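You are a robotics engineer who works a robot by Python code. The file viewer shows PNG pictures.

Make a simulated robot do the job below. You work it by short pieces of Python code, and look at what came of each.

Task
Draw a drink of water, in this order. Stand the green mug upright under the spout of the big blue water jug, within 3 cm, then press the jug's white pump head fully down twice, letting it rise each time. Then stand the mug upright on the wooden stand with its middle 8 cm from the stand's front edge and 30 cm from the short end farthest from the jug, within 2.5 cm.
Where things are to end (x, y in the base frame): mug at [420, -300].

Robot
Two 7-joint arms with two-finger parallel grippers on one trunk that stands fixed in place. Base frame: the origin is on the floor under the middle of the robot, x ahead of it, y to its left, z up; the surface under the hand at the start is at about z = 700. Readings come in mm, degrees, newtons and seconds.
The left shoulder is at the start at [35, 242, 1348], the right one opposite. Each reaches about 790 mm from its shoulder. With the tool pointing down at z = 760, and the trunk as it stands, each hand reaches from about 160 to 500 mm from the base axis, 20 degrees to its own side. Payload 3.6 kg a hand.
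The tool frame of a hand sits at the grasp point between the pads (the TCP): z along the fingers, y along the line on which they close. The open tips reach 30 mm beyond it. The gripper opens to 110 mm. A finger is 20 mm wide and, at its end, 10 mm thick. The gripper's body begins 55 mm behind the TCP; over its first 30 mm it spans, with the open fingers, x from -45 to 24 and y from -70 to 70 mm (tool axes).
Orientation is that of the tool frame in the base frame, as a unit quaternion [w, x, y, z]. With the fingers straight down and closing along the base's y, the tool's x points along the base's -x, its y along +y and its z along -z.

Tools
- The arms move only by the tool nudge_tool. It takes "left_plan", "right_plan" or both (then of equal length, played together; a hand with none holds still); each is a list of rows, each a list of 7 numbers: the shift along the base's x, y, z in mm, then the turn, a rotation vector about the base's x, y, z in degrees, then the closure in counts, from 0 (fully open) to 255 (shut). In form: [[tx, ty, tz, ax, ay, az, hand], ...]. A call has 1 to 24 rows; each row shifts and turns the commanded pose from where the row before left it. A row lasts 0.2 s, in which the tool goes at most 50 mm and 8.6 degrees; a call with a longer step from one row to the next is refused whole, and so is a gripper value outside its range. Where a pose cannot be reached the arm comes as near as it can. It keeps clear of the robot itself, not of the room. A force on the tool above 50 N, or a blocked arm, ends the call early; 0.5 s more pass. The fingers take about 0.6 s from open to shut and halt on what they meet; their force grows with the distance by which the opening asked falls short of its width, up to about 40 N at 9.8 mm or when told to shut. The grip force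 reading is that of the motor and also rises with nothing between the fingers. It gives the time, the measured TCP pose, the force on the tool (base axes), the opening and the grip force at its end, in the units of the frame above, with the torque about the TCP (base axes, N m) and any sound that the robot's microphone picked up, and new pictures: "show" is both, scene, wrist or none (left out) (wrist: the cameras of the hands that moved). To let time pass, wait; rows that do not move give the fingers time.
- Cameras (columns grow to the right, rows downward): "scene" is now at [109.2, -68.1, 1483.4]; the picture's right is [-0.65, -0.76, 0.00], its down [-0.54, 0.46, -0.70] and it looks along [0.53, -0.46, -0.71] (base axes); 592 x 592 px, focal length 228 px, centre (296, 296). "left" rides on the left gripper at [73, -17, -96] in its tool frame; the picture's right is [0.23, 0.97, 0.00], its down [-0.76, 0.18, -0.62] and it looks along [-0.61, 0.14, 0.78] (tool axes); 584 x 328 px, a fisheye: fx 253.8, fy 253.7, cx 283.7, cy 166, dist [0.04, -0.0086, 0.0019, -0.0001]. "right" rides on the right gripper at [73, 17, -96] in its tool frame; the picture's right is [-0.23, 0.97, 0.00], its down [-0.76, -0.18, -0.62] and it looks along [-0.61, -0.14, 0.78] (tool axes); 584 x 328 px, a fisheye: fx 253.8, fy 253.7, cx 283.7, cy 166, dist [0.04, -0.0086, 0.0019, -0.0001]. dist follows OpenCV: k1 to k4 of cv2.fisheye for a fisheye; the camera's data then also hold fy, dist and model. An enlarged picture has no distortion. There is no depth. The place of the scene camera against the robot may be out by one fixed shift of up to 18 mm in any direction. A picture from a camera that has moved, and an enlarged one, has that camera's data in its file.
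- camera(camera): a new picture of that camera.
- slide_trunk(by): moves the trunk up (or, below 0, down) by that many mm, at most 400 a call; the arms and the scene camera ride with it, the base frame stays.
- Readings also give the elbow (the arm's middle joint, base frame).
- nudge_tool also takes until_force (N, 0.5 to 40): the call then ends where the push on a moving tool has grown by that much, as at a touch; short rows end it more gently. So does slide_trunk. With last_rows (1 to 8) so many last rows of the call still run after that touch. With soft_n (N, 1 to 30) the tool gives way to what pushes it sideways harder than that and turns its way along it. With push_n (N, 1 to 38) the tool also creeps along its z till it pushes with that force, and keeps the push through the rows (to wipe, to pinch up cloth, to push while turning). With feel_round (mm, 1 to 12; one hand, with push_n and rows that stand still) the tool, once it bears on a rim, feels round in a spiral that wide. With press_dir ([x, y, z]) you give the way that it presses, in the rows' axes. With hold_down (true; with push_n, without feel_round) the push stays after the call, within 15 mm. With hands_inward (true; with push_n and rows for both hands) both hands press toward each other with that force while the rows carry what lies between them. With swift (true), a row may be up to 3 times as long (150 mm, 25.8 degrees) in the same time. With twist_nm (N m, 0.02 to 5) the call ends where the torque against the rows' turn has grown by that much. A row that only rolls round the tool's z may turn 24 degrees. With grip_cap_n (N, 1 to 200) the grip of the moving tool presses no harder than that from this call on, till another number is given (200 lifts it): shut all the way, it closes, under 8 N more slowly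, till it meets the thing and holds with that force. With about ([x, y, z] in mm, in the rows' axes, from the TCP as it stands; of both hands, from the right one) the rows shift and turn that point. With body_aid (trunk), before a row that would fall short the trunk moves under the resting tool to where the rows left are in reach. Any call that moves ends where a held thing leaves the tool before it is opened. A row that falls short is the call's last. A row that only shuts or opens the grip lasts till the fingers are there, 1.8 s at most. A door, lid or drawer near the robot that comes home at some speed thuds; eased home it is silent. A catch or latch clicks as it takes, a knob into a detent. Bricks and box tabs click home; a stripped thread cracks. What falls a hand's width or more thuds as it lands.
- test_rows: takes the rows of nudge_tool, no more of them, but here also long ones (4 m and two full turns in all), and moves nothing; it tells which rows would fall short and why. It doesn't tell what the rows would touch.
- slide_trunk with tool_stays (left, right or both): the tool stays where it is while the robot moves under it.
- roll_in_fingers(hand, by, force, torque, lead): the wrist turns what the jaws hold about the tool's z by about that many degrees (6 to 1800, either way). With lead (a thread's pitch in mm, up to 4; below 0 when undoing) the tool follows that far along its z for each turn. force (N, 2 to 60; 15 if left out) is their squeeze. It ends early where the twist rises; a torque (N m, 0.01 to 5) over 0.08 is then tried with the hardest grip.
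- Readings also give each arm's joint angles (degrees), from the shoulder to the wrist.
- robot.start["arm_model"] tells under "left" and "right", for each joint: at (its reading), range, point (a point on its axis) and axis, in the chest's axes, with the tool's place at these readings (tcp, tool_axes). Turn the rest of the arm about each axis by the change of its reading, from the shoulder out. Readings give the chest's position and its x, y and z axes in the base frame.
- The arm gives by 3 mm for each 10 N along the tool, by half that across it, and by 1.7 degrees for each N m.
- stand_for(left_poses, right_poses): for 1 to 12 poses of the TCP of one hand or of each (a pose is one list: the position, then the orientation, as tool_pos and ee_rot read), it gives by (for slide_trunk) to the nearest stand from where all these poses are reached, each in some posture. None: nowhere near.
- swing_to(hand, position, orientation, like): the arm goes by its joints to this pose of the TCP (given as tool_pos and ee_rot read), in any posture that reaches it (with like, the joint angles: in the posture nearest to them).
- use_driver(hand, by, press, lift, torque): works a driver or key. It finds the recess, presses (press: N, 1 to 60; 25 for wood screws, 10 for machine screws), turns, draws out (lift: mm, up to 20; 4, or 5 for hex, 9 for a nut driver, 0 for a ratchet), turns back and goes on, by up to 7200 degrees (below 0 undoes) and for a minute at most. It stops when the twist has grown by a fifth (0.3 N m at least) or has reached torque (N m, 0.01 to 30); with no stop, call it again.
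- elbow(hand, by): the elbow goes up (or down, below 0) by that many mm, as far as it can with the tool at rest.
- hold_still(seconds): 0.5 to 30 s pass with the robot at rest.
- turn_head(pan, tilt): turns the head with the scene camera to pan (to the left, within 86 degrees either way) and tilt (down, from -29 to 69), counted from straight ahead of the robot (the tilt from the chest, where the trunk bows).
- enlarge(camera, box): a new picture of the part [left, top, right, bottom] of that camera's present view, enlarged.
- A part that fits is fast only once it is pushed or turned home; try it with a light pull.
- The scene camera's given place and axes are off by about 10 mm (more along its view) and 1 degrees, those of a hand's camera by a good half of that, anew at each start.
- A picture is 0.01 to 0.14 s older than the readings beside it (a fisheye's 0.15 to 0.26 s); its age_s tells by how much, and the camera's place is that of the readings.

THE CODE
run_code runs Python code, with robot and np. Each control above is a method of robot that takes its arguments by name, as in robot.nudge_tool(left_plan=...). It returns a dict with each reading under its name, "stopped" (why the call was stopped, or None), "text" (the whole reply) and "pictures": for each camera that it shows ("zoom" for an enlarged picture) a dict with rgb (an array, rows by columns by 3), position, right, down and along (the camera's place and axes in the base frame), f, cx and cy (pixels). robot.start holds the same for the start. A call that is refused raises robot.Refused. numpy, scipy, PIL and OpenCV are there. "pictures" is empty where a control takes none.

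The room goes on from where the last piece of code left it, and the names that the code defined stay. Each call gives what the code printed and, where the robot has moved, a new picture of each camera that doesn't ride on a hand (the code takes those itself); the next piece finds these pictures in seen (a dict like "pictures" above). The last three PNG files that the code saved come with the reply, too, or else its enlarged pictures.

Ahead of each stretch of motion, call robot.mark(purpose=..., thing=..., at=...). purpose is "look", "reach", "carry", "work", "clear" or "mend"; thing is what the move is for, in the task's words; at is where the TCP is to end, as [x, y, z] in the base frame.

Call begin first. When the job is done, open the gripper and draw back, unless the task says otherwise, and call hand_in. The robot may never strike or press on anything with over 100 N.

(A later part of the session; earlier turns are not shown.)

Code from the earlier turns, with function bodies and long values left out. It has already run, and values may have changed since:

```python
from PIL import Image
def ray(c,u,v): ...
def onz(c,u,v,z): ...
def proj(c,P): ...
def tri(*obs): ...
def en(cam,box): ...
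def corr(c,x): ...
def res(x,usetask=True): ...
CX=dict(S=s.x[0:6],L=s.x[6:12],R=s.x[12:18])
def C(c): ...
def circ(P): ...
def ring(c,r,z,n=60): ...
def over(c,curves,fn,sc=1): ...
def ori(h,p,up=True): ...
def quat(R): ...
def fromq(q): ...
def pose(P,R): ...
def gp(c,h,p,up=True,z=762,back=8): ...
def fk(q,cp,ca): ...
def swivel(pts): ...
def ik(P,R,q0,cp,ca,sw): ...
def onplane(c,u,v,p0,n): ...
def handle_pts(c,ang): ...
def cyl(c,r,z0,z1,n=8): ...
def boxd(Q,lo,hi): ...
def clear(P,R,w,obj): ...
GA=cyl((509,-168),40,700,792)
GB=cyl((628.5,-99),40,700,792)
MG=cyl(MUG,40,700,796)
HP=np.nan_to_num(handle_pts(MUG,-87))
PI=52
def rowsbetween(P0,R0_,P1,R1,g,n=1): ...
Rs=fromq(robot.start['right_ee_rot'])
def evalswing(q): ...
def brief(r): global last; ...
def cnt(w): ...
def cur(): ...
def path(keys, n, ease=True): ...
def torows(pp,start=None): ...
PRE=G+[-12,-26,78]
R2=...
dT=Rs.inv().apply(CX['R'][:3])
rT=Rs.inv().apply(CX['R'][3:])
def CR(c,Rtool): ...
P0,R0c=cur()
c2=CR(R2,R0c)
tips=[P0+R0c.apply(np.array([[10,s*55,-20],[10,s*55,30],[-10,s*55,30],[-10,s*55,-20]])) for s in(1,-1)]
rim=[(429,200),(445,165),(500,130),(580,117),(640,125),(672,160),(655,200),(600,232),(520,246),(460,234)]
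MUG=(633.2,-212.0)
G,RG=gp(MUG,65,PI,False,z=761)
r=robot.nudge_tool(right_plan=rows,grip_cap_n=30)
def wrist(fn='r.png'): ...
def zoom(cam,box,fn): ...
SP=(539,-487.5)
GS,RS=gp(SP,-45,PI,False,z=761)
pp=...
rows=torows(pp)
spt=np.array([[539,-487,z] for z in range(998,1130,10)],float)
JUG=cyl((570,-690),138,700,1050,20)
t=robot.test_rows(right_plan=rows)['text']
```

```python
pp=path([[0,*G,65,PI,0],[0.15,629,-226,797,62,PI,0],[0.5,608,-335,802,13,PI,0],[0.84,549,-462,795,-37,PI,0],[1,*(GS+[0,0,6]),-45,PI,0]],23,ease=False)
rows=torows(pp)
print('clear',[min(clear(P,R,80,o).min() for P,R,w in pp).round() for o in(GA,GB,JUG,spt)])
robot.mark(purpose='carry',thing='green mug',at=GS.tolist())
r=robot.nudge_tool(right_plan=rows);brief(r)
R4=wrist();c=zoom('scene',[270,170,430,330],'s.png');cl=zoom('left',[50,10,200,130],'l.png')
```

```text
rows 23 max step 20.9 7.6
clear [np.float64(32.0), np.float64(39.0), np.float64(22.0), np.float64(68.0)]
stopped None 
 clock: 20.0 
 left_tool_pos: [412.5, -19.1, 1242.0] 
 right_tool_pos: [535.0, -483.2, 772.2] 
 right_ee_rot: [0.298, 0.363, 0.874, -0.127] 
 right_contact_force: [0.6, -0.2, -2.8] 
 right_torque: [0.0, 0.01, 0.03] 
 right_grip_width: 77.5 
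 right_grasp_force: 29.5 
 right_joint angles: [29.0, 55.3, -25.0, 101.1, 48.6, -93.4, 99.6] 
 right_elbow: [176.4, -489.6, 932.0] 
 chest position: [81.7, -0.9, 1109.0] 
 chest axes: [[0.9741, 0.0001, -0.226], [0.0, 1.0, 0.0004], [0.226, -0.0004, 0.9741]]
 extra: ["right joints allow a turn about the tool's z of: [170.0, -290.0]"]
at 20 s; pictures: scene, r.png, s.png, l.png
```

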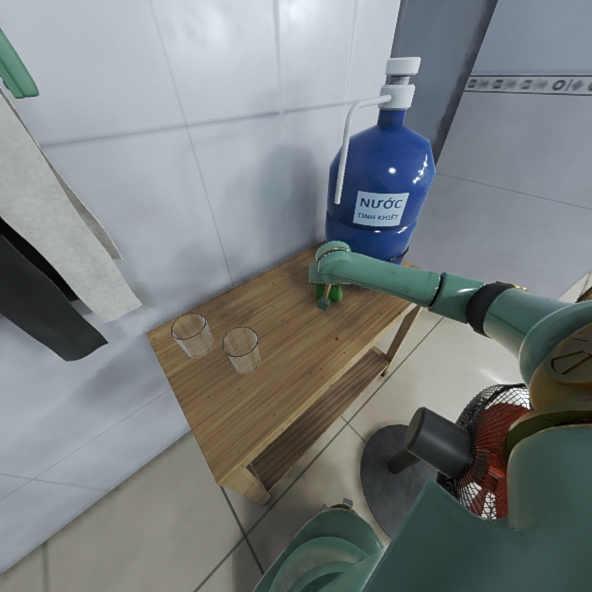

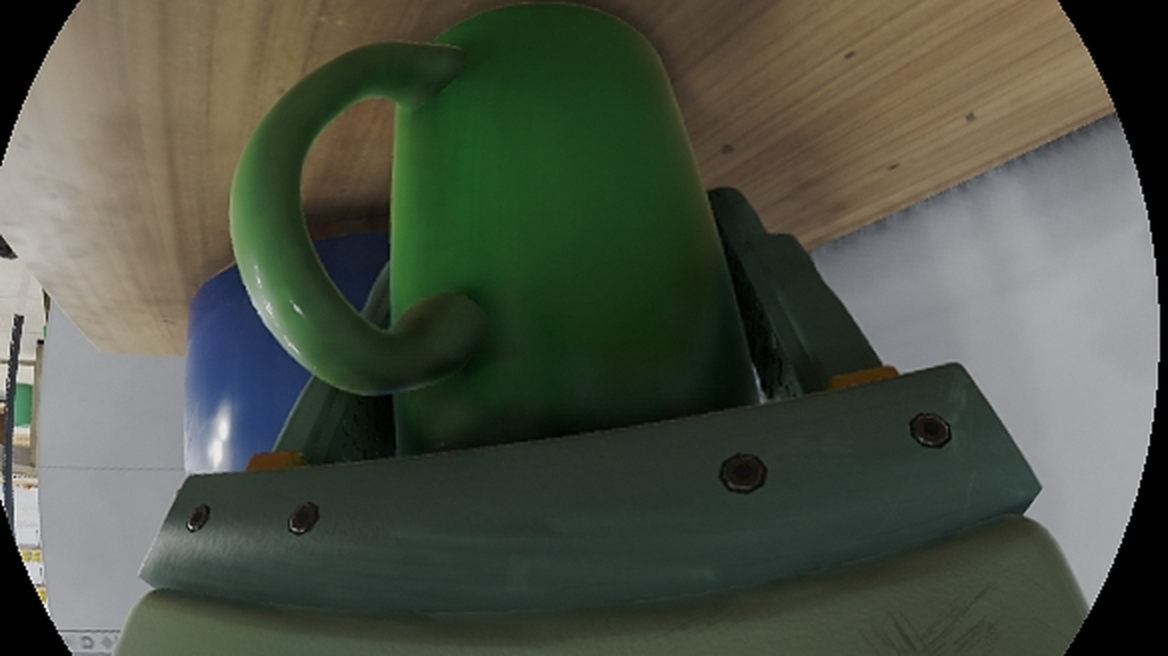

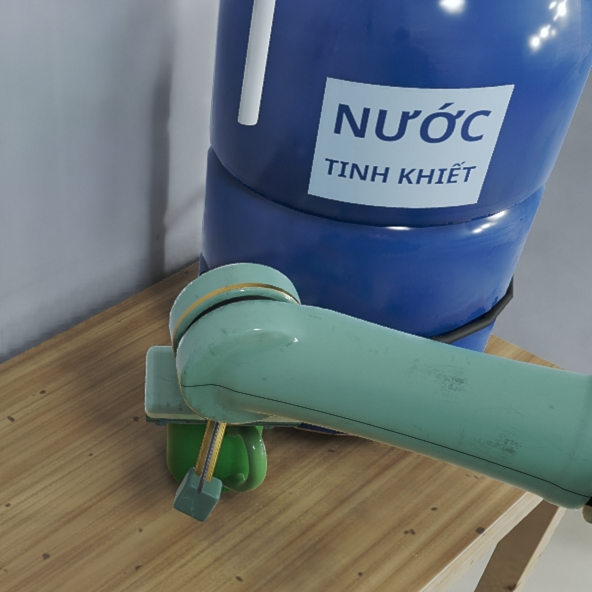

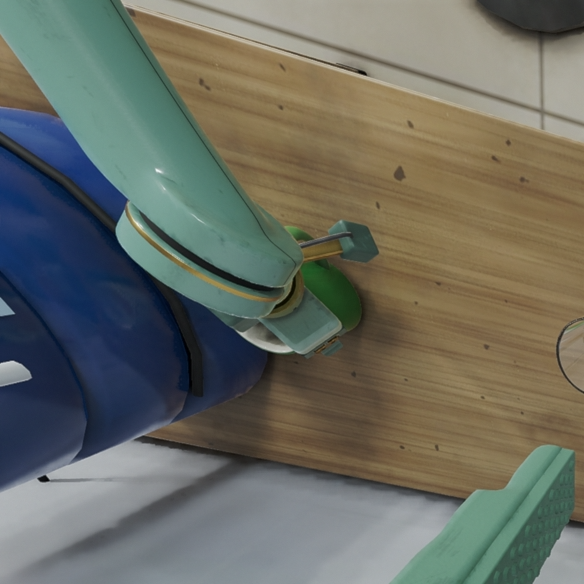

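```python
robot.mark(purpose='carry',thing='green mug',at=GS.tolist())
r=robot.nudge_tool(right_plan=[[0,0,-3,0,0,0,255],[0,0,-2,0,0,0,255],[0,0,-1,0,0,0,255]]);brief(r)
PUMP=np.array([569,-687,1231.])
HPp,PPp=-35,35;RP=ori(HPp,PPp,False);TOUCH=PUMP-RP.apply([10,0,30]);print(TOUCH)
B=gp(SP,-45,PI,False,z=761,back=95)[0]
keysup=[[0,*GS,-45,PI,102],[0.2,*B,-43,50,102],[0.42,425,-490,970,-25,35,60],[0.62,420,-535,1150,-22,27,0],[0.82,480,-610,1280,-30,32,0],[1,*(TOUCH+[0,0,20]),HPp,PPp,0]]
pp=path(keysup,23,ease=False);rows=torows(pp)
MG2=cyl(SP,40,700,795);HP2=np.nan_to_num(handle_pts(SP,-87-110));PM=cyl((569,-687),38,1100,1231)
tube=np.linspace([541,-500,1140],[562,-652,1172],15)
print('clear',[min(clear(P,R,w,o).min() for P,R,w in pp).round() for o in(MG2,HP2,JUG,spt,tube,PM)])
print(robot.test_rows(right_plan=rows)['text'])
cp1=np.array(last['chest position']);ca1=last['chest axes'];q=np.array(last['right_joint angles']);print(swivel(fk(q,cp1,ca1)[2]))
for P,R,w in pp[::2]:
    q,c=ik(P,R,q,cp1,ca1,60);print(P,np.round(q),round(c,1),fk(q,cp1,ca1)[2][3])
```

```text
stopped None 
 clock: 20.9 
 left_tool_pos: [412.4, -19.1, 1242.0] 
 right_tool_pos: [535.0, -484.0, 765.6] 
 right_ee_rot: [0.298, 0.362, 0.874, -0.126] 
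 right_contact_force: [-0.4, -1.1, -1.5] 
 right_torque: [0.01, -0.06, 0.01] 
 right_grip_width: 77.5 
 right_grasp_force: 29.4 
 right_joint angles: [28.7, 55.1, -25.2, 100.5, 47.8, -92.4, 99.3] 
 right_elbow: [175.1, -488.9, 929.7] 
 chest position: [81.7, -0.9, 1109.1] 
 chest axes: [[0.9741, 0.0, -0.2259], [0.0, 1.0, 0.0004], [0.2259, -0.0004, 0.9741]]
 extra: ["right joints allow a turn about the tool's z of: [170.0, -290.0]"]
[ 553.6 -676.2 1256.4]
rows 23 max step 43.1 6.1
clear [np.float64(4.0), np.float64(19.0), np.float64(19.0), np.float64(76.0), np.float64(82.0), np.float64(24.0)]
every row is in reach
67.33213584350283
[ 535.5 -484.   767.3] [ 26.  50. -18. 100.  45. -94.  95.] 0.0 [ 173.3 -475.7  908.7]
[ 522.  -458.4  791.6] [  25.   51.  -18.  109.   49. -103.  101.] 0.0 [ 169.4 -479.8  912.3]
[ 503.8 -446.8  824.7] [  22.   53.  -14.  117.   54. -111.  105.] 0.0 [ 159.7 -487.7  919.2]
[ 477.  -451.8  866. ] [  13.   55.   -2.  127.   57. -113.  101.] 0.0 [ 130.3 -498.8  927.3]
[ 441.  -472.   919.4] [  -7.   55.   25.  137.   57. -101.   83.] 0.0 [  67.1 -504.9  937.1]
[ 424.3 -493.1  981.3] [-18.  56.  46. 140.  65. -93.  72.] 0.0 [  36.6 -512.5  959.6]
[ 421.3 -511.1 1061.1] [-25.  63.  65. 138.  78. -92.  69.] 0.0 [  38.  -532.  1003.1]
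[ 420.  -531.9 1141.2] [-38.  71.  89. 131.  89. -92.  66.] 0.0 [  42.7 -546.6 1057.2]
[ 433.1 -560.7 1213.8] [-66.  80. 122. 116.  99. -96.  65.] 0.0 [  69.8 -554.  1114.8]
[ 465.9 -595.5 1272.4] [  14.   97.   45.   97.  102. -103.   63.] 0.0 [ 120.6 -549.1 1165.7]
[ 498.1 -628.4 1279.9] [ -19.  102.   77.   83.   98. -102.   59.] 0.0 [ 156.5 -541.5 1179.9]
[ 534.  -660.3 1278.4] [-34. 109.  90.  68.  93. -98.  52.] 0.0 [ 194.1 -528.7 1191.5]
at 21 s; pictures: scene
```

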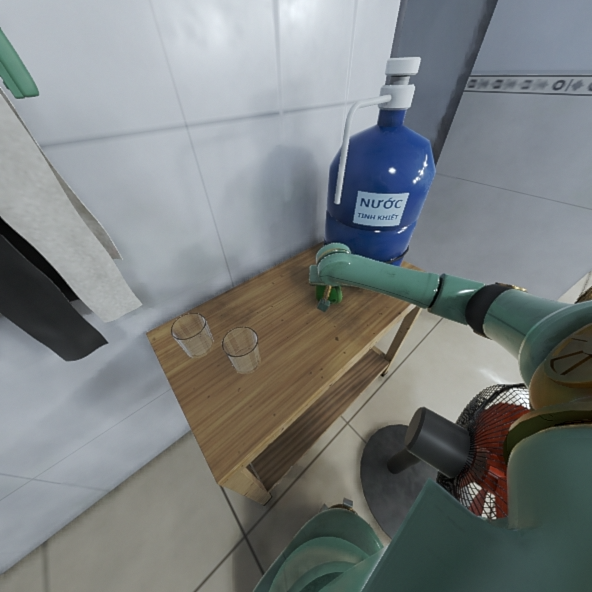

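```python
B=gp(SP,-45,PI,False,z=761,back=90)[0]
pp=path([[0,*(GS-[0,0,0.7]),-45,PI,102],[1,*B,-45,PI,102]],5)
rows=[[0,0,-0.7,0,0,0,255],[0,0,0,0,0,0,cnt(102)]]+torows(pp)
robot.mark(purpose='clear',thing='green mug',at=B.tolist())
r=robot.nudge_tool(right_plan=rows);brief(r)
R5=robot.camera(camera='right')['pictures']['right'];c=zoom('scene',[270,170,430,330],'s.png');cl=zoom('left',[50,10,200,130],'l.png')
cv=[ring(SP,40,794),ring(SP,39,701),np.array([[*SP,794],[*SP,998]])]
over(CR(R5,cur()[1]),cv,'r.png',2);over(c,cv,'s.png');over(cl,cv,'l.png')
```

```text
rows 5 max step 20.9 0.0
stopped None 
 clock: 23.3 
 left_tool_pos: [412.2, -18.8, 1242.0] 
 right_tool_pos: [498.5, -447.2, 830.4] 
 right_ee_rot: [0.299, 0.362, 0.874, -0.125] 
 right_contact_force: [-0.3, -0.2, 0.6] 
 right_torque: [-0.02, 0.0, 0.01] 
 right_grip_width: 102.6 
 right_grasp_force: 0.1 
 right_joint angles: [26.1, 59.2, -20.3, 117.8, 59.9, -111.0, 111.9] 
 right_elbow: [167.1, -504.9, 946.1] 
 chest position: [81.4, -0.7, 1109.1] 
 chest axes: [[0.9742, 0.0, -0.2257], [0.0, 1.0, 0.0001], [0.2257, -0.0001, 0.9742]]
 extra: ["right joints allow a turn about the tool's z of: [150.0, -290.0]"]
at 23 s; pictures: scene, r.png, s.png, l.png
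```

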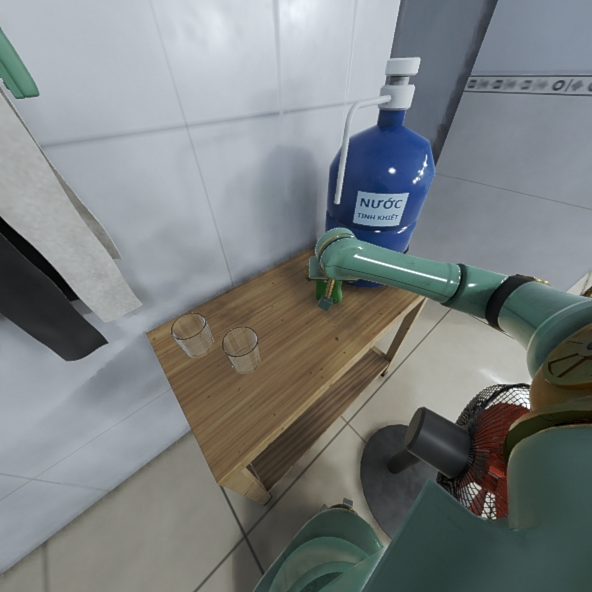

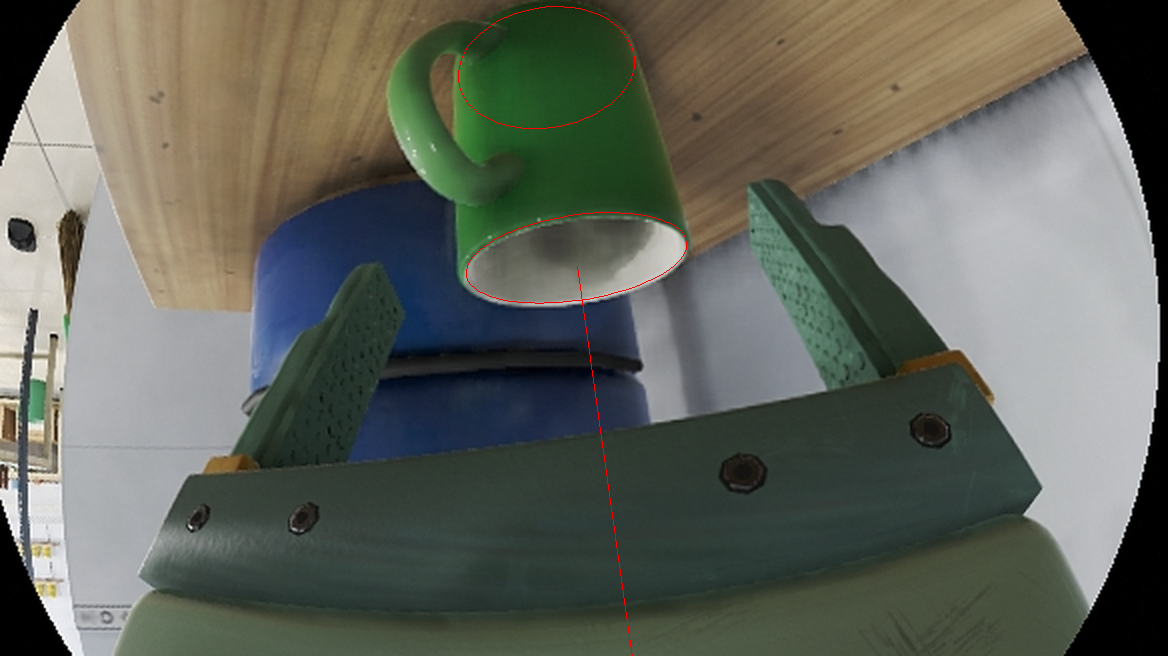

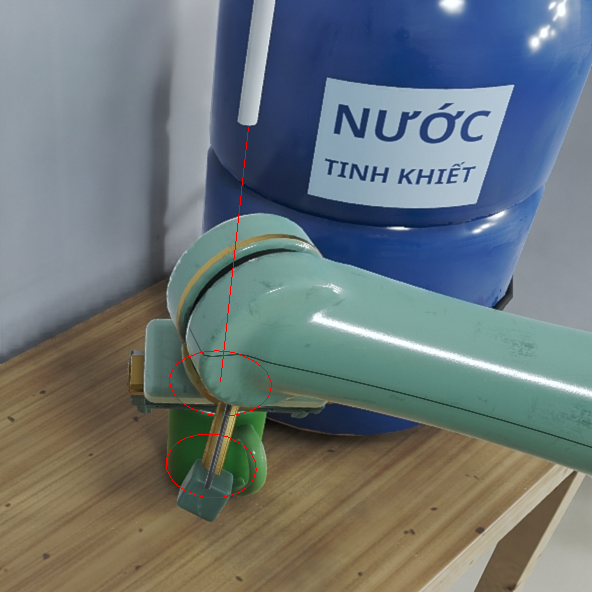

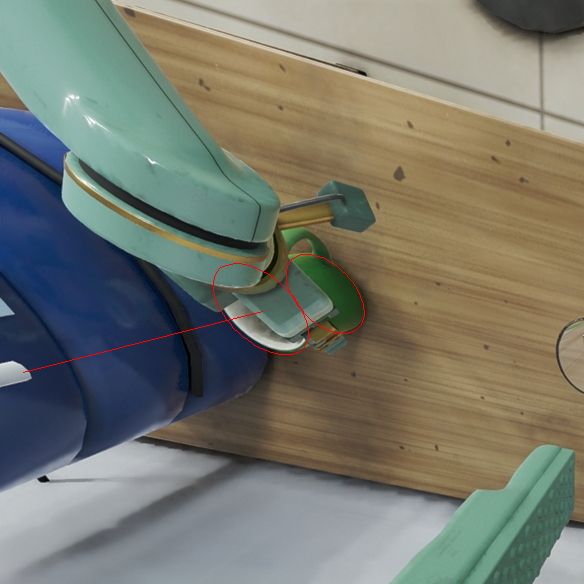

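```python
ABOVE=TOUCH+[0,0,12]
keysup=[[0,*B,-45,PI,102],[0.25,435,-490,960,-27,36,70],[0.52,428,-540,1145,-24,29,0],[0.8,490,-618,1276,-31,33,0],[1,*ABOVE,HPp,PPp,0]]
pp=path(keysup,20);rows=torows(pp)
print('clear',[min(clear(P,R,w,o).min() for P,R,w in pp).round() for o in(MG2,HP2,JUG,spt,tube,PM)])
t=robot.test_rows(right_plan=rows)['text'];print(t)
if t.startswith('every row'):
    robot.mark(purpose='reach',thing='white pump head',at=TOUCH.tolist())
    r=robot.nudge_tool(right_plan=rows);brief(r)
    R6=robot.camera(camera='right')['pictures']['right'];c=zoom('scene',[360,10,480,130],'s.png');cl=zoom('scene',[270,170,430,330],'l.png')
    cv=[ring(PUMP,30,1231),ring(PUMP,32,1203),np.array([PUMP,PUMP+[0,0,12]])]
    over(CR(R6,cur()[1]),cv,'r.png',2);over(c,cv,'s.png')
```

```text
rows 20 max step 47.5 4.7
clear [np.float64(26.0), np.float64(35.0), np.float64(50.0), np.float64(64.0), np.float64(76.0), np.float64(19.0)]
every row is in reach
stopped None 
 clock: 27.9 
 left_tool_pos: [412.2, -19.0, 1242.1] 
 right_tool_pos: [553.9, -675.5, 1266.6] 
 right_ee_rot: [0.44, 0.267, 0.846, -0.138] 
 right_contact_force: [0.0, -0.4, 0.3] 
 right_torque: [0.01, 0.03, -0.01] 
 right_grip_width: 0.0 
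 right_grasp_force: 31.2 
 right_joint angles: [-24.4, 112.1, 70.0, 61.8, 96.0, -87.7, 47.9] 
 right_elbow: [193.0, -518.1, 1208.8] 
 chest position: [81.6, -0.8, 1108.8] 
 chest axes: [[0.9741, 0.0001, -0.2261], [0.0, 1.0, 0.0003], [0.2261, -0.0003, 0.9741]]
 extra: ["right joints allow a turn about the tool's z of: [120.0, -220.0]"]
at 28 s; pictures: scene, l.png, r.png, s.png
```

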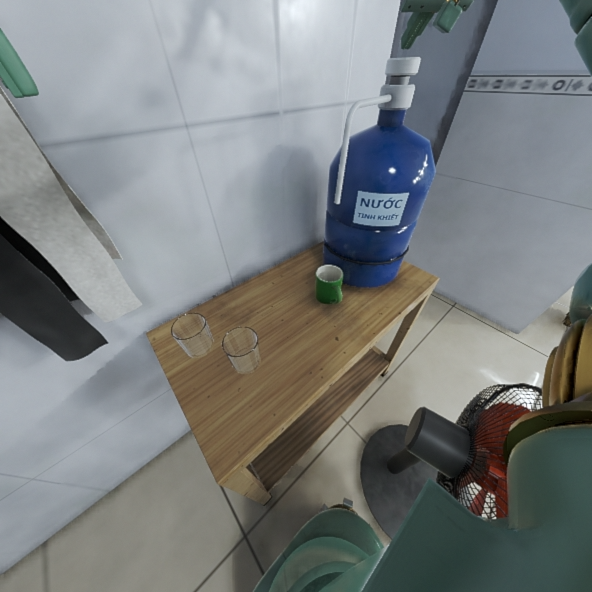

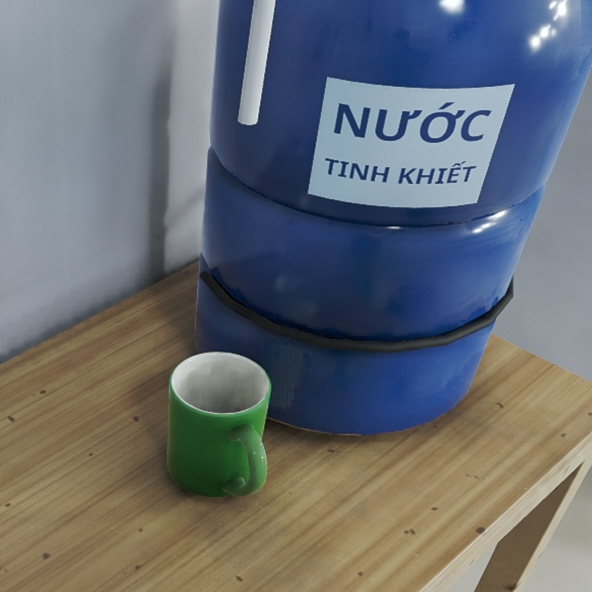

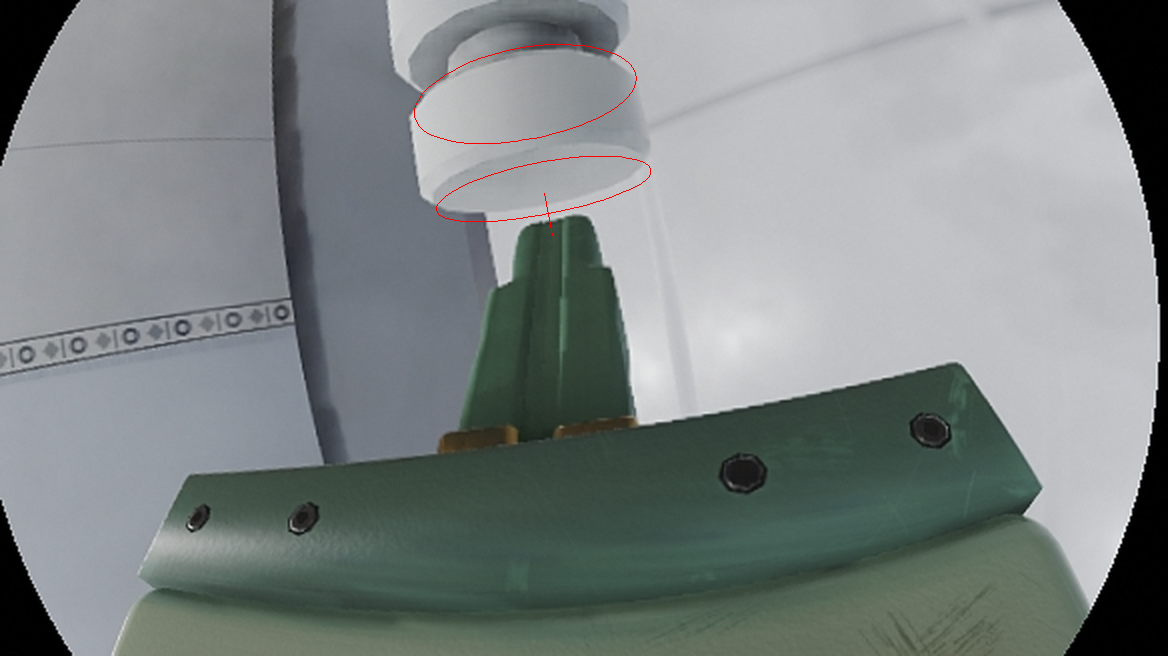

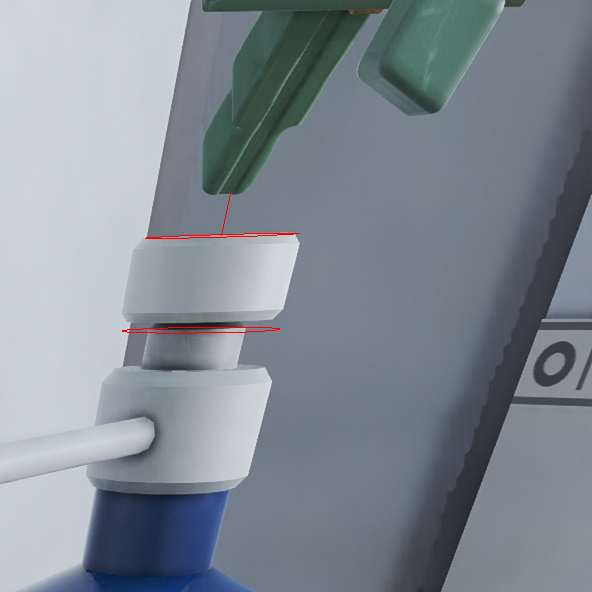

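```python
UP0=c
robot.mark(purpose='work',thing='white pump head',at=(TOUCH-[0,0,18]).tolist())
rows=[[0,0,-d,0,0,0,255] for d in [5,5,5,4,3,3]+[2]*11]
r=robot.nudge_tool(right_plan=rows,until_force=28);brief(r)
R7=wrist();c=zoom('scene',[360,10,480,130],'s.png');cl=zoom('scene',[270,170,430,330],'l.png')
```

```text
stopped stopped in row 14 (right hand): the force on the tool changed by as much as was asked; the commanded pose now lies on the row's line, as far along as the tool got 
 clock: 31.3 
 left_tool_pos: [410.9, -18.3, 1243.3] 
 right_tool_pos: [551.1, -674.5, 1243.5] 
 right_ee_rot: [0.461, 0.265, 0.834, -0.145] 
 right_contact_force: [-0.5, -1.1, 9.3] 
 right_torque: [-0.17, -0.13, -0.07] 
 right_grip_width: 0.0 
 right_grasp_force: 30.7 
 right_joint angles: [-24.4, 107.0, 68.0, 69.8, 90.7, -83.0, 50.9] 
 right_elbow: [180.4, -530.7, 1189.8] 
 chest position: [80.7, -0.1, 1108.7] 
 chest axes: [[0.9743, 0.0, -0.2254], [-0.0001, 1.0, -0.0004], [0.2254, 0.0004, 0.9743]]
 extra: ["right joints allow a turn about the tool's z of: [120.0, -220.0]", "stopped in row 14 (right hand): the force on the tool changed by as much as was asked; the commanded pose now lies on the row's line, as far along as the tool got"]
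at 31 s; pictures: scene, r.png, s.png, l.png
```

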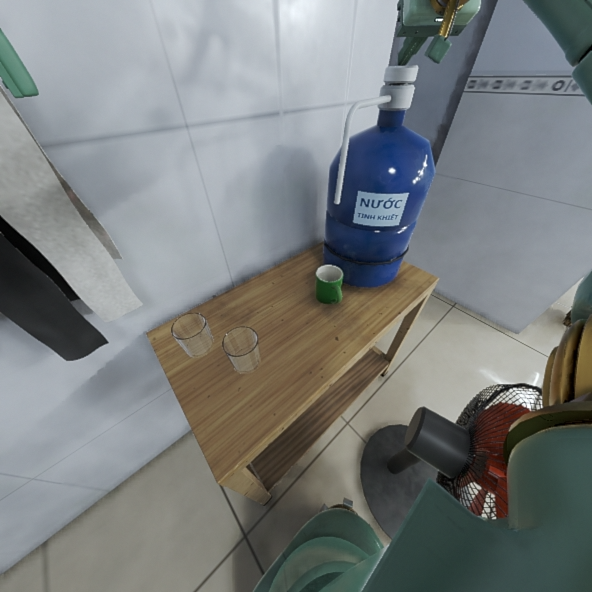

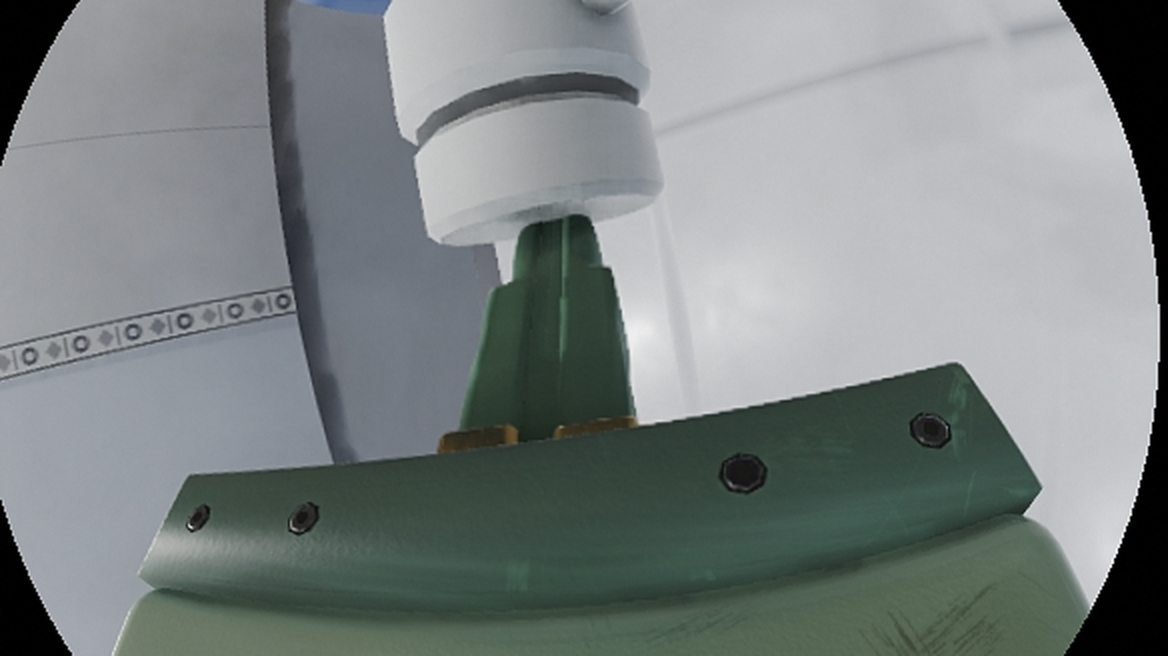

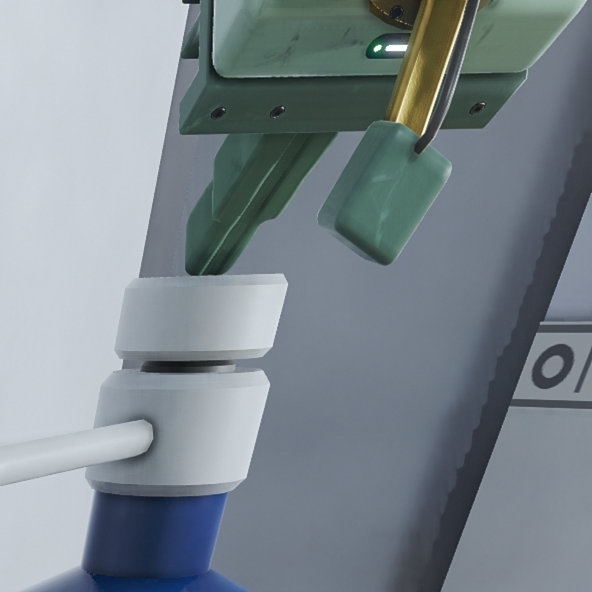

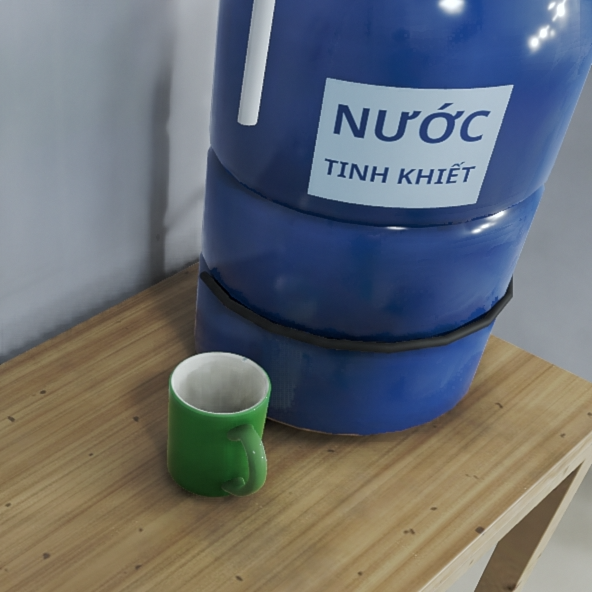

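```python
robot.mark(purpose='work',thing='white pump head',at=(TOUCH+[0,0,8]).tolist())
r=robot.nudge_tool(right_plan=[[0,0,d,0,0,0,255] for d in (6,9,8)]);brief(r)
c=zoom('scene',[360,10,480,130],'s.png');cl=zoom('left',[90,50,150,110],'l.png')
```

```text
stopped None 
 clock: 32.4 
 left_tool_pos: [410.8, -19.6, 1243.4] 
 right_tool_pos: [554.3, -674.9, 1262.1] 
 right_ee_rot: [0.455, 0.266, 0.838, -0.143] 
 right_contact_force: [-0.4, -0.2, 0.1] 
 right_torque: [0.0, 0.0, -0.04] 
 right_grip_width: 0.0 
 right_grasp_force: 31.2 
 right_joint angles: [-23.4, 110.3, 68.0, 64.9, 93.6, -84.7, 48.9] 
 right_elbow: [188.8, -526.1, 1207.1] 
 chest position: [81.4, -0.7, 1108.8] 
 chest axes: [[0.9742, 0.0002, -0.2259], [-0.0001, 1.0, 0.0002], [0.2259, -0.0001, 0.9742]]
 extra: ["right joints allow a turn about the tool's z of: [120.0, -220.0]"]
at 32 s; pictures: scene, s.png, l.png
```

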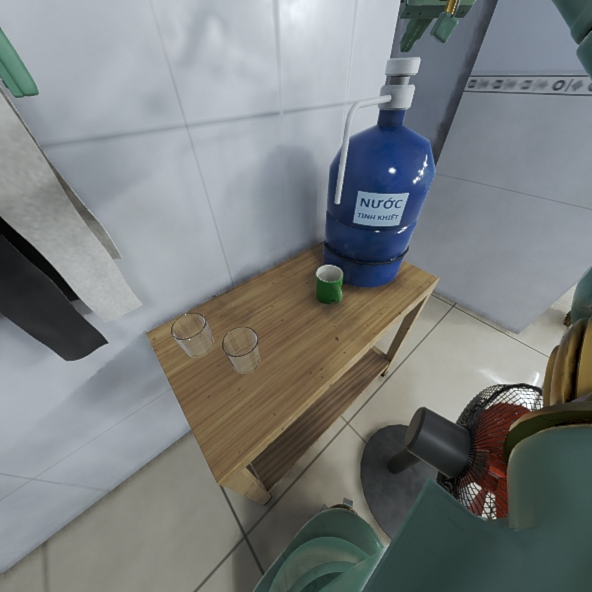

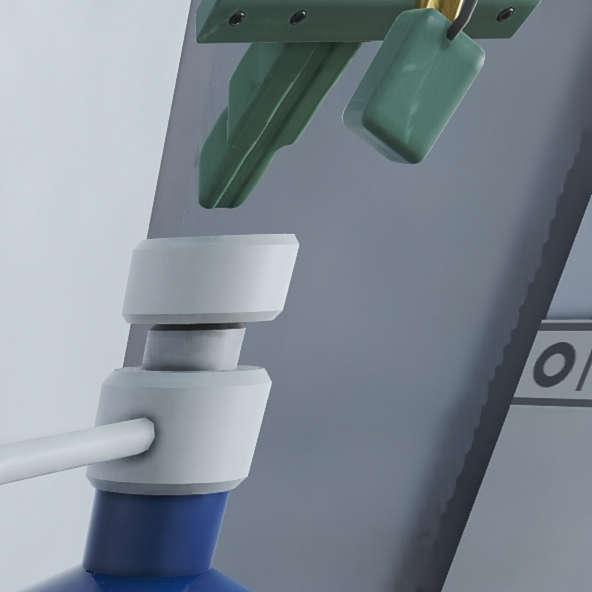

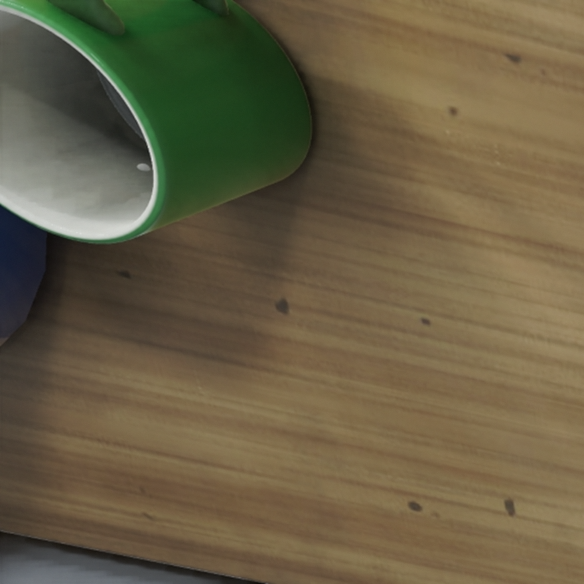

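```python
M1=en('left',[75,45,135,105])
robot.mark(purpose='work',thing='white pump head',at=(TOUCH-[0,0,14]).tolist())
rows=[[0,0,-d,0,0,0,255] for d in [5,5,5,4,3]+[2]*11]
r=robot.nudge_tool(right_plan=rows,until_force=28);brief(r)
c=zoom('scene',[360,10,480,130],'s.png');M2=en('left',[75,45,135,105])
Image.fromarray(np.hstack([M1['rgb'],M2['rgb']])).save('l.png')
```

```text
stopped stopped in row 12 (right hand): the force on the tool changed by as much as was asked; the commanded pose now lies on the row's line, as far along as the tool got 
 clock: 35.4 
 left_tool_pos: [410.7, -18.7, 1243.2] 
 right_tool_pos: [553.2, -674.0, 1243.7] 
 right_ee_rot: [0.476, 0.264, 0.826, -0.151] 
 right_contact_force: [-1.3, -2.0, 9.0] 
 right_torque: [-0.18, -0.14, -0.09] 
 right_grip_width: 0.0 
 right_grasp_force: 30.8 
 right_joint angles: [-23.2, 106.0, 66.2, 71.9, 88.4, -80.5, 51.7] 
 right_elbow: [176.2, -532.7, 1189.4] 
 chest position: [79.9, -0.1, 1109.5] 
 chest axes: [[0.9743, -0.0001, -0.2254], [0.0001, 1.0, -0.0004], [0.2254, 0.0004, 0.9743]]
 extra: ["right joints allow a turn about the tool's z of: [120.0, -220.0]", "stopped in row 12 (right hand): the force on the tool changed by as much as was asked; the commanded pose now lies on the row's line, as far along as the tool got"]
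at 35 s; pictures: scene, s.png, l.png
```

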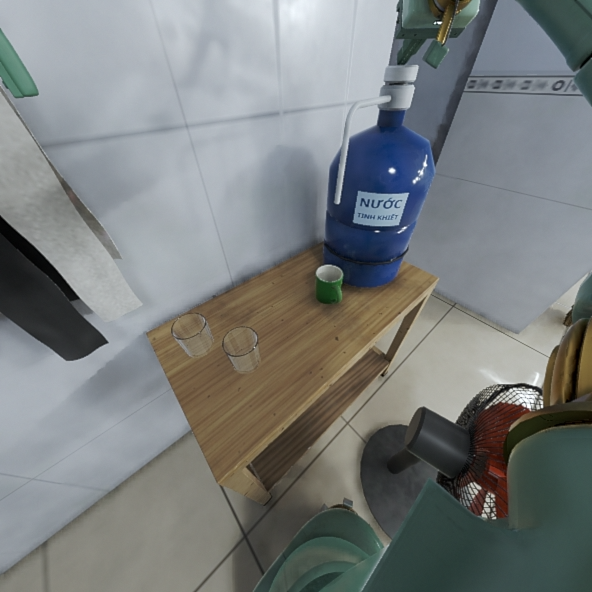

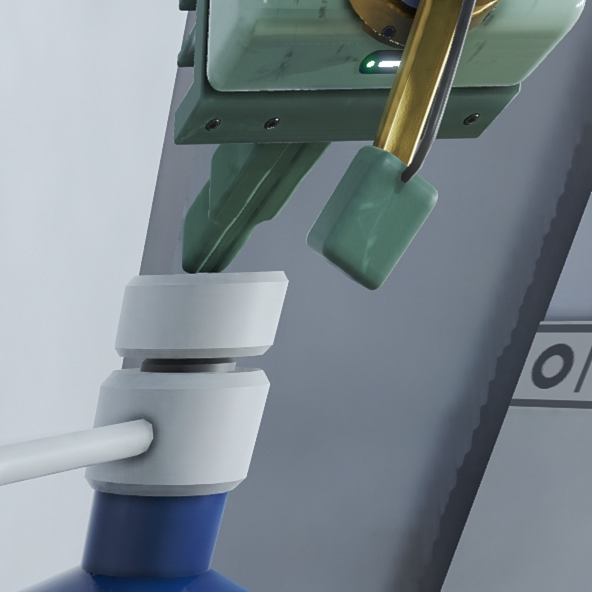

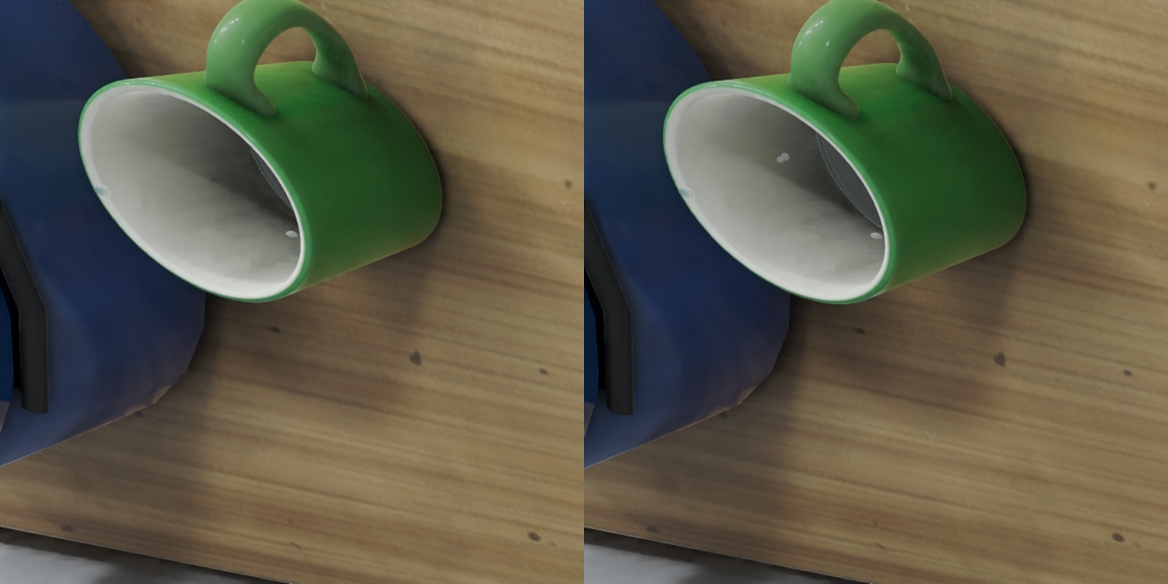

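```python
P0,R0c=cur();Pc=P0+[3,-0.4,-4.4]
Rc=(fromq([0.455,0.266,0.838,-0.143])*fromq([0.461,0.265,0.834,-0.145]).inv())*R0c
zz=Rc.as_matrix()[:,2];h0=np.degrees(np.arctan2(zz[1],zz[0]));p0=-np.degrees(np.arcsin(zz[2]));print(h0,p0)
lift=[(Pc,Rc,0),(Pc+[0,0,8],Rc,0),(Pc+[0,0,20],ori(h0,p0,False),0),(Pc+[-2,1,31],ori(h0,p0,False),0)]
keys=[[0,*lift[-1][0],h0,p0,0],[0.2,490,-618,1274,-31,31,10],[0.48,428,-540,1145,-24,29,55],[0.75,435,-490,960,-27,36,95],[1,*B,-45,PI,102]]
pp=lift+path(keys,20)[1:];rows=torows(pp)
print('clear',[min(clear(P,R,w,o).min() for P,R,w in pp[3:]).round() for o in(MG2,HP2,JUG,spt,tube,PM)])
t=robot.test_rows(right_plan=rows)['text'];print(t)
if t.startswith('every row'):
    robot.mark(purpose='reach',thing='green mug',at=GS.tolist())
    r=robot.nudge_tool(right_plan=rows);brief(r)
    R8=robot.camera(camera='right')['pictures']['right'];c=zoom('scene',[360,10,480,130],'s.png')
    over(CR(R8,cur()[1]),[ring(SP,40,794),ring(SP,39,701)],'r.png',2)
```

```text
-35.29716020826182 30.989045903810783
rows 23 max step 47.5 4.7
clear [np.float64(26.0), np.float64(35.0), np.float64(42.0), np.float64(60.0), np.float64(71.0), np.float64(19.0)]
every row is in reach
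stopped None 
 clock: 40.4 
 left_tool_pos: [410.8, -19.1, 1242.3] 
 right_tool_pos: [496.9, -448.1, 832.4] 
 right_ee_rot: [0.3, 0.361, 0.874, -0.123] 
 right_contact_force: [0.3, -0.2, -0.2] 
 right_torque: [0.01, 0.0, -0.01] 
 right_grip_width: 102.3 
 right_grasp_force: 0.1 
 right_joint angles: [23.8, 56.7, -16.0, 118.1, 59.2, -112.4, 109.4] 
 right_elbow: [160.1, -497.7, 937.6] 
 chest position: [81.7, -0.1, 1109.4] 
 chest axes: [[0.9741, 0.0001, -0.2259], [0.0, 1.0, 0.0002], [0.2259, -0.0002, 0.9741]]
 extra: ["right joints allow a turn about the tool's z of: [150.0, -290.0]"]
at 40 s; pictures: scene, s.png, r.png
```

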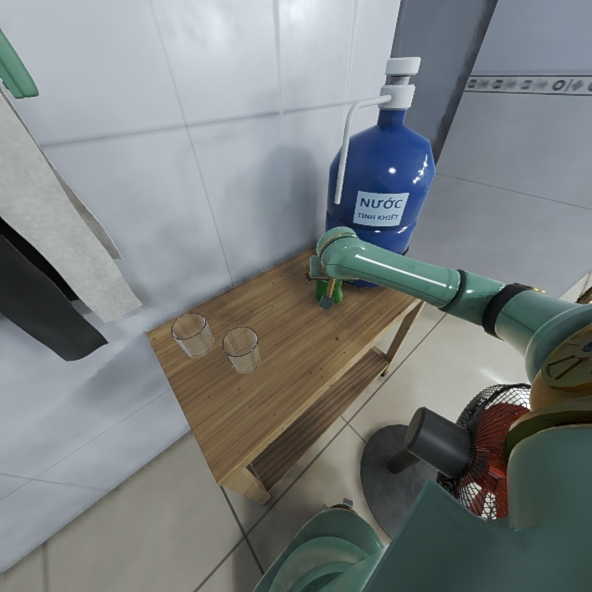

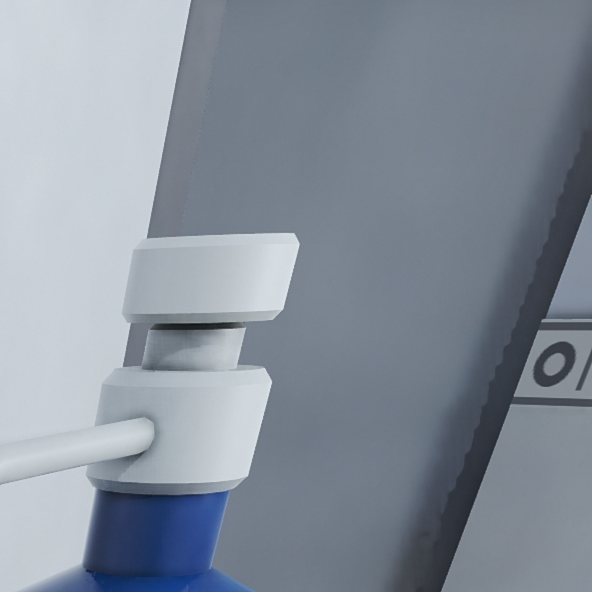

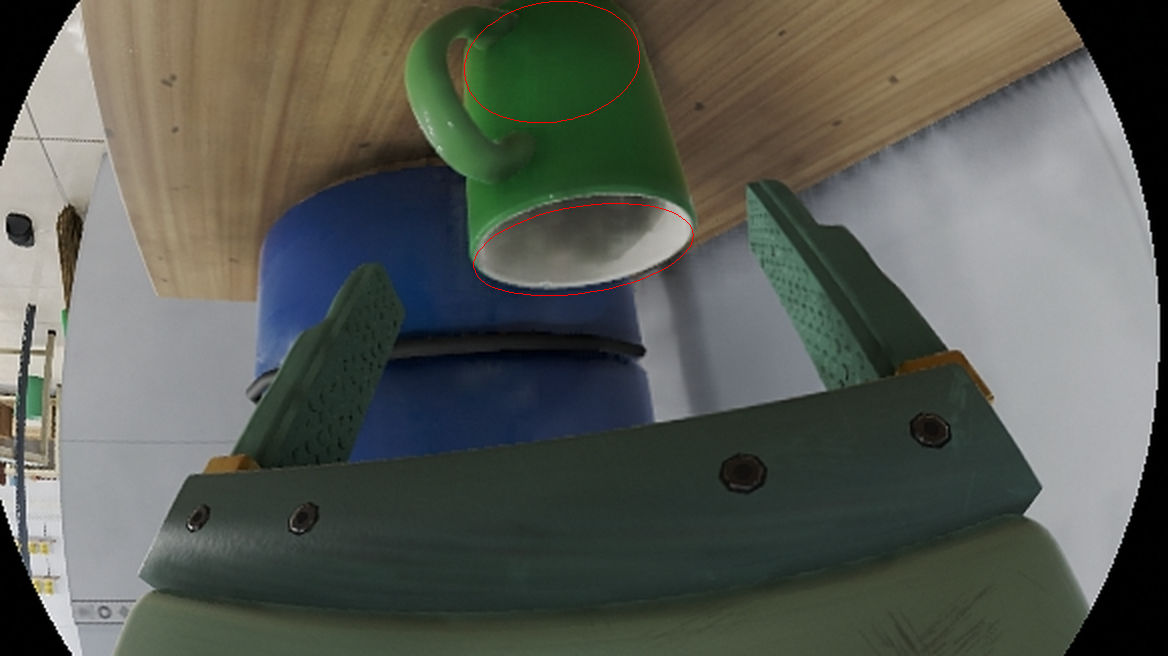

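```python
P0,R0c=cur()
pp=path([[0,*P0,-45,PI,102],[1,*(GS+[-0.5,0,-0.5]),-45,PI,102]],6)
rows=torows(pp)+[[0,0,0,0,0,0,cnt(94)],[0,0,0,0,0,0,255]]
robot.mark(purpose='reach',thing='green mug',at=GS.tolist())
r=robot.nudge_tool(right_plan=rows,grip_cap_n=30);brief(r)
R9=wrist()
```

```text
rows 6 max step 17.4 0.0
stopped None 
 clock: 43.2 
 left_tool_pos: [411.0, -19.3, 1242.2] 
 right_tool_pos: [535.7, -485.6, 766.9] 
 right_ee_rot: [0.3, 0.36, 0.875, -0.124] 
 right_contact_force: [1.2, -2.1, 2.4] 
 right_mean force: [0.45, -0.61, 0.53] 
 right_torque: [0.0, -0.02, -0.01] 
 right_grip_width: 77.4 
 right_grasp_force: 29.2 
 right_joint angles: [26.8, 52.3, -20.7, 100.0, 46.3, -92.8, 95.9] 
 right_elbow: [176.0, -483.6, 919.4] 
 chest position: [81.8, -0.1, 1109.4] 
 chest axes: [[0.9741, 0.0, -0.226], [0.0001, 1.0, 0.0002], [0.226, -0.0002, 0.9741]]
 extra: ["right joints allow a turn about the tool's z of: [180.0, -290.0]"]
at 43 s; pictures: scene, r.png
```

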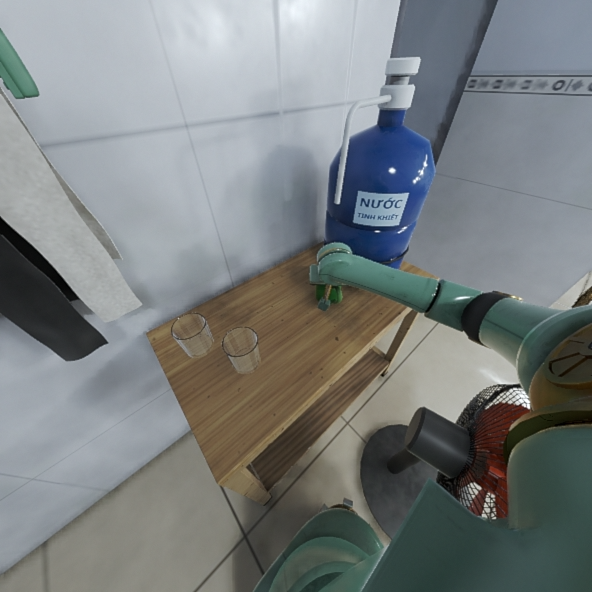

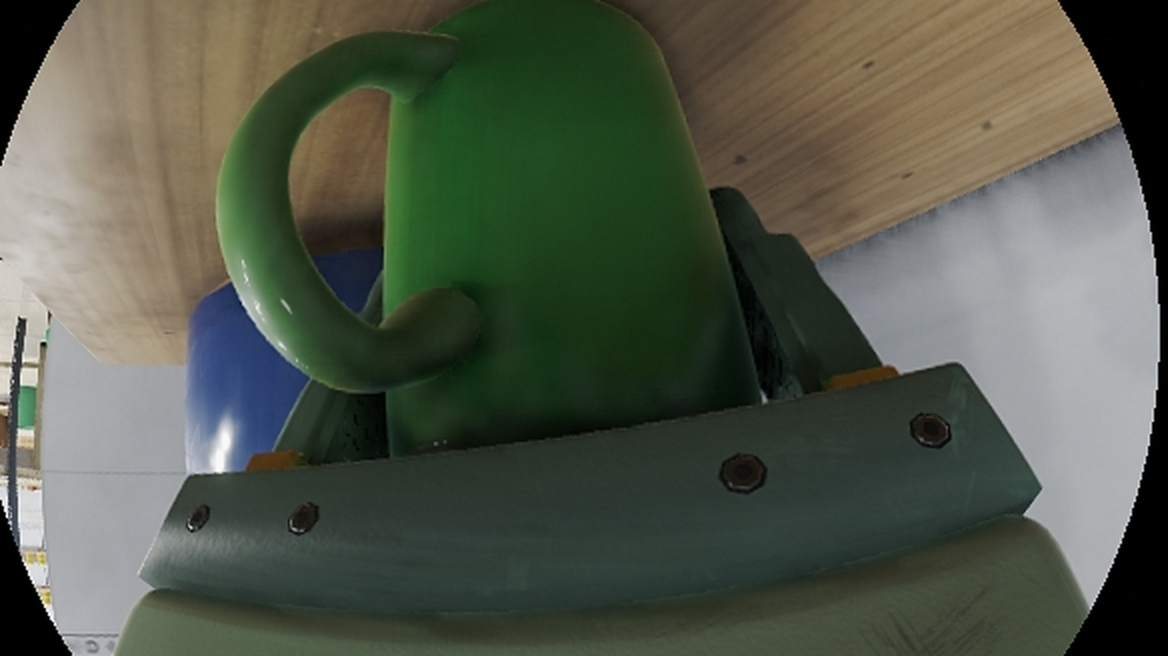

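```python
P0,R0c=cur();HF=30
GF=np.array([420-3*np.cos(np.radians(HF)),-300-3*np.sin(np.radians(HF)),P0[2]-0.5])
pp=path([[0,*P0,-45,PI,0],[0.16,529,-476,788,-43,PI,0],[0.5,480,-392,795,-8,PI,0],[0.84,424,-311,786,28,PI,0],[1,*(GF+[0,0,3]),HF,PI,0]],21)
rows=torows(pp)+[[0,0,-2,0,0,0,255],[0,0,-1,0,0,0,255]]
print('clear',[min(clear(P,R,80,o).min() for P,R,w in pp).round() for o in(GA,GB,JUG,spt)])
END=GF+[-35*np.cos(np.radians(HF)),-35*np.sin(np.radians(HF)),125]
t=robot.test_rows(right_plan=rows+[[*map(float,END-GF),0,0,0,0]])['text'];print(t)
if t.startswith('every row'):
    robot.mark(purpose='carry',thing='green mug',at=GF.tolist())
    r=robot.nudge_tool(right_plan=rows);brief(r)
    R10=wrist();cl=zoom('left',[100,0,260,90],'l.png')
```

```text
rows 21 max step 20.7 7.9
clear [np.float64(81.0), np.float64(213.0), np.float64(21.0), np.float64(94.0)]
every row is in reach
stopped None 
 clock: 48.1 
 left_tool_pos: [411.0, -18.8, 1242.2] 
 right_tool_pos: [418.2, -301.2, 767.2] 
 right_ee_rot: [0.316, -0.247, 0.912, 0.086] 
 right_contact_force: [2.9, 1.3, 1.3] 
 right_torque: [-0.04, -0.01, -0.01] 
 right_grip_width: 77.5 
 right_grasp_force: 29.5 
 right_joint angles: [4.0, 76.3, -26.3, 129.5, 50.0, -43.5, 38.0] 
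 right_elbow: [117.2, -539.2, 1017.8] 
 chest position: [81.8, 0.2, 1109.2] 
 chest axes: [[0.9741, 0.0001, -0.2261], [-0.0001, 1.0, 0.0], [0.2261, 0.0, 0.9741]]
 extra: ["right joints allow a turn about the tool's z of: [160.0, -220.0]"]
at 48 s; pictures: scene, r.png, l.png
```

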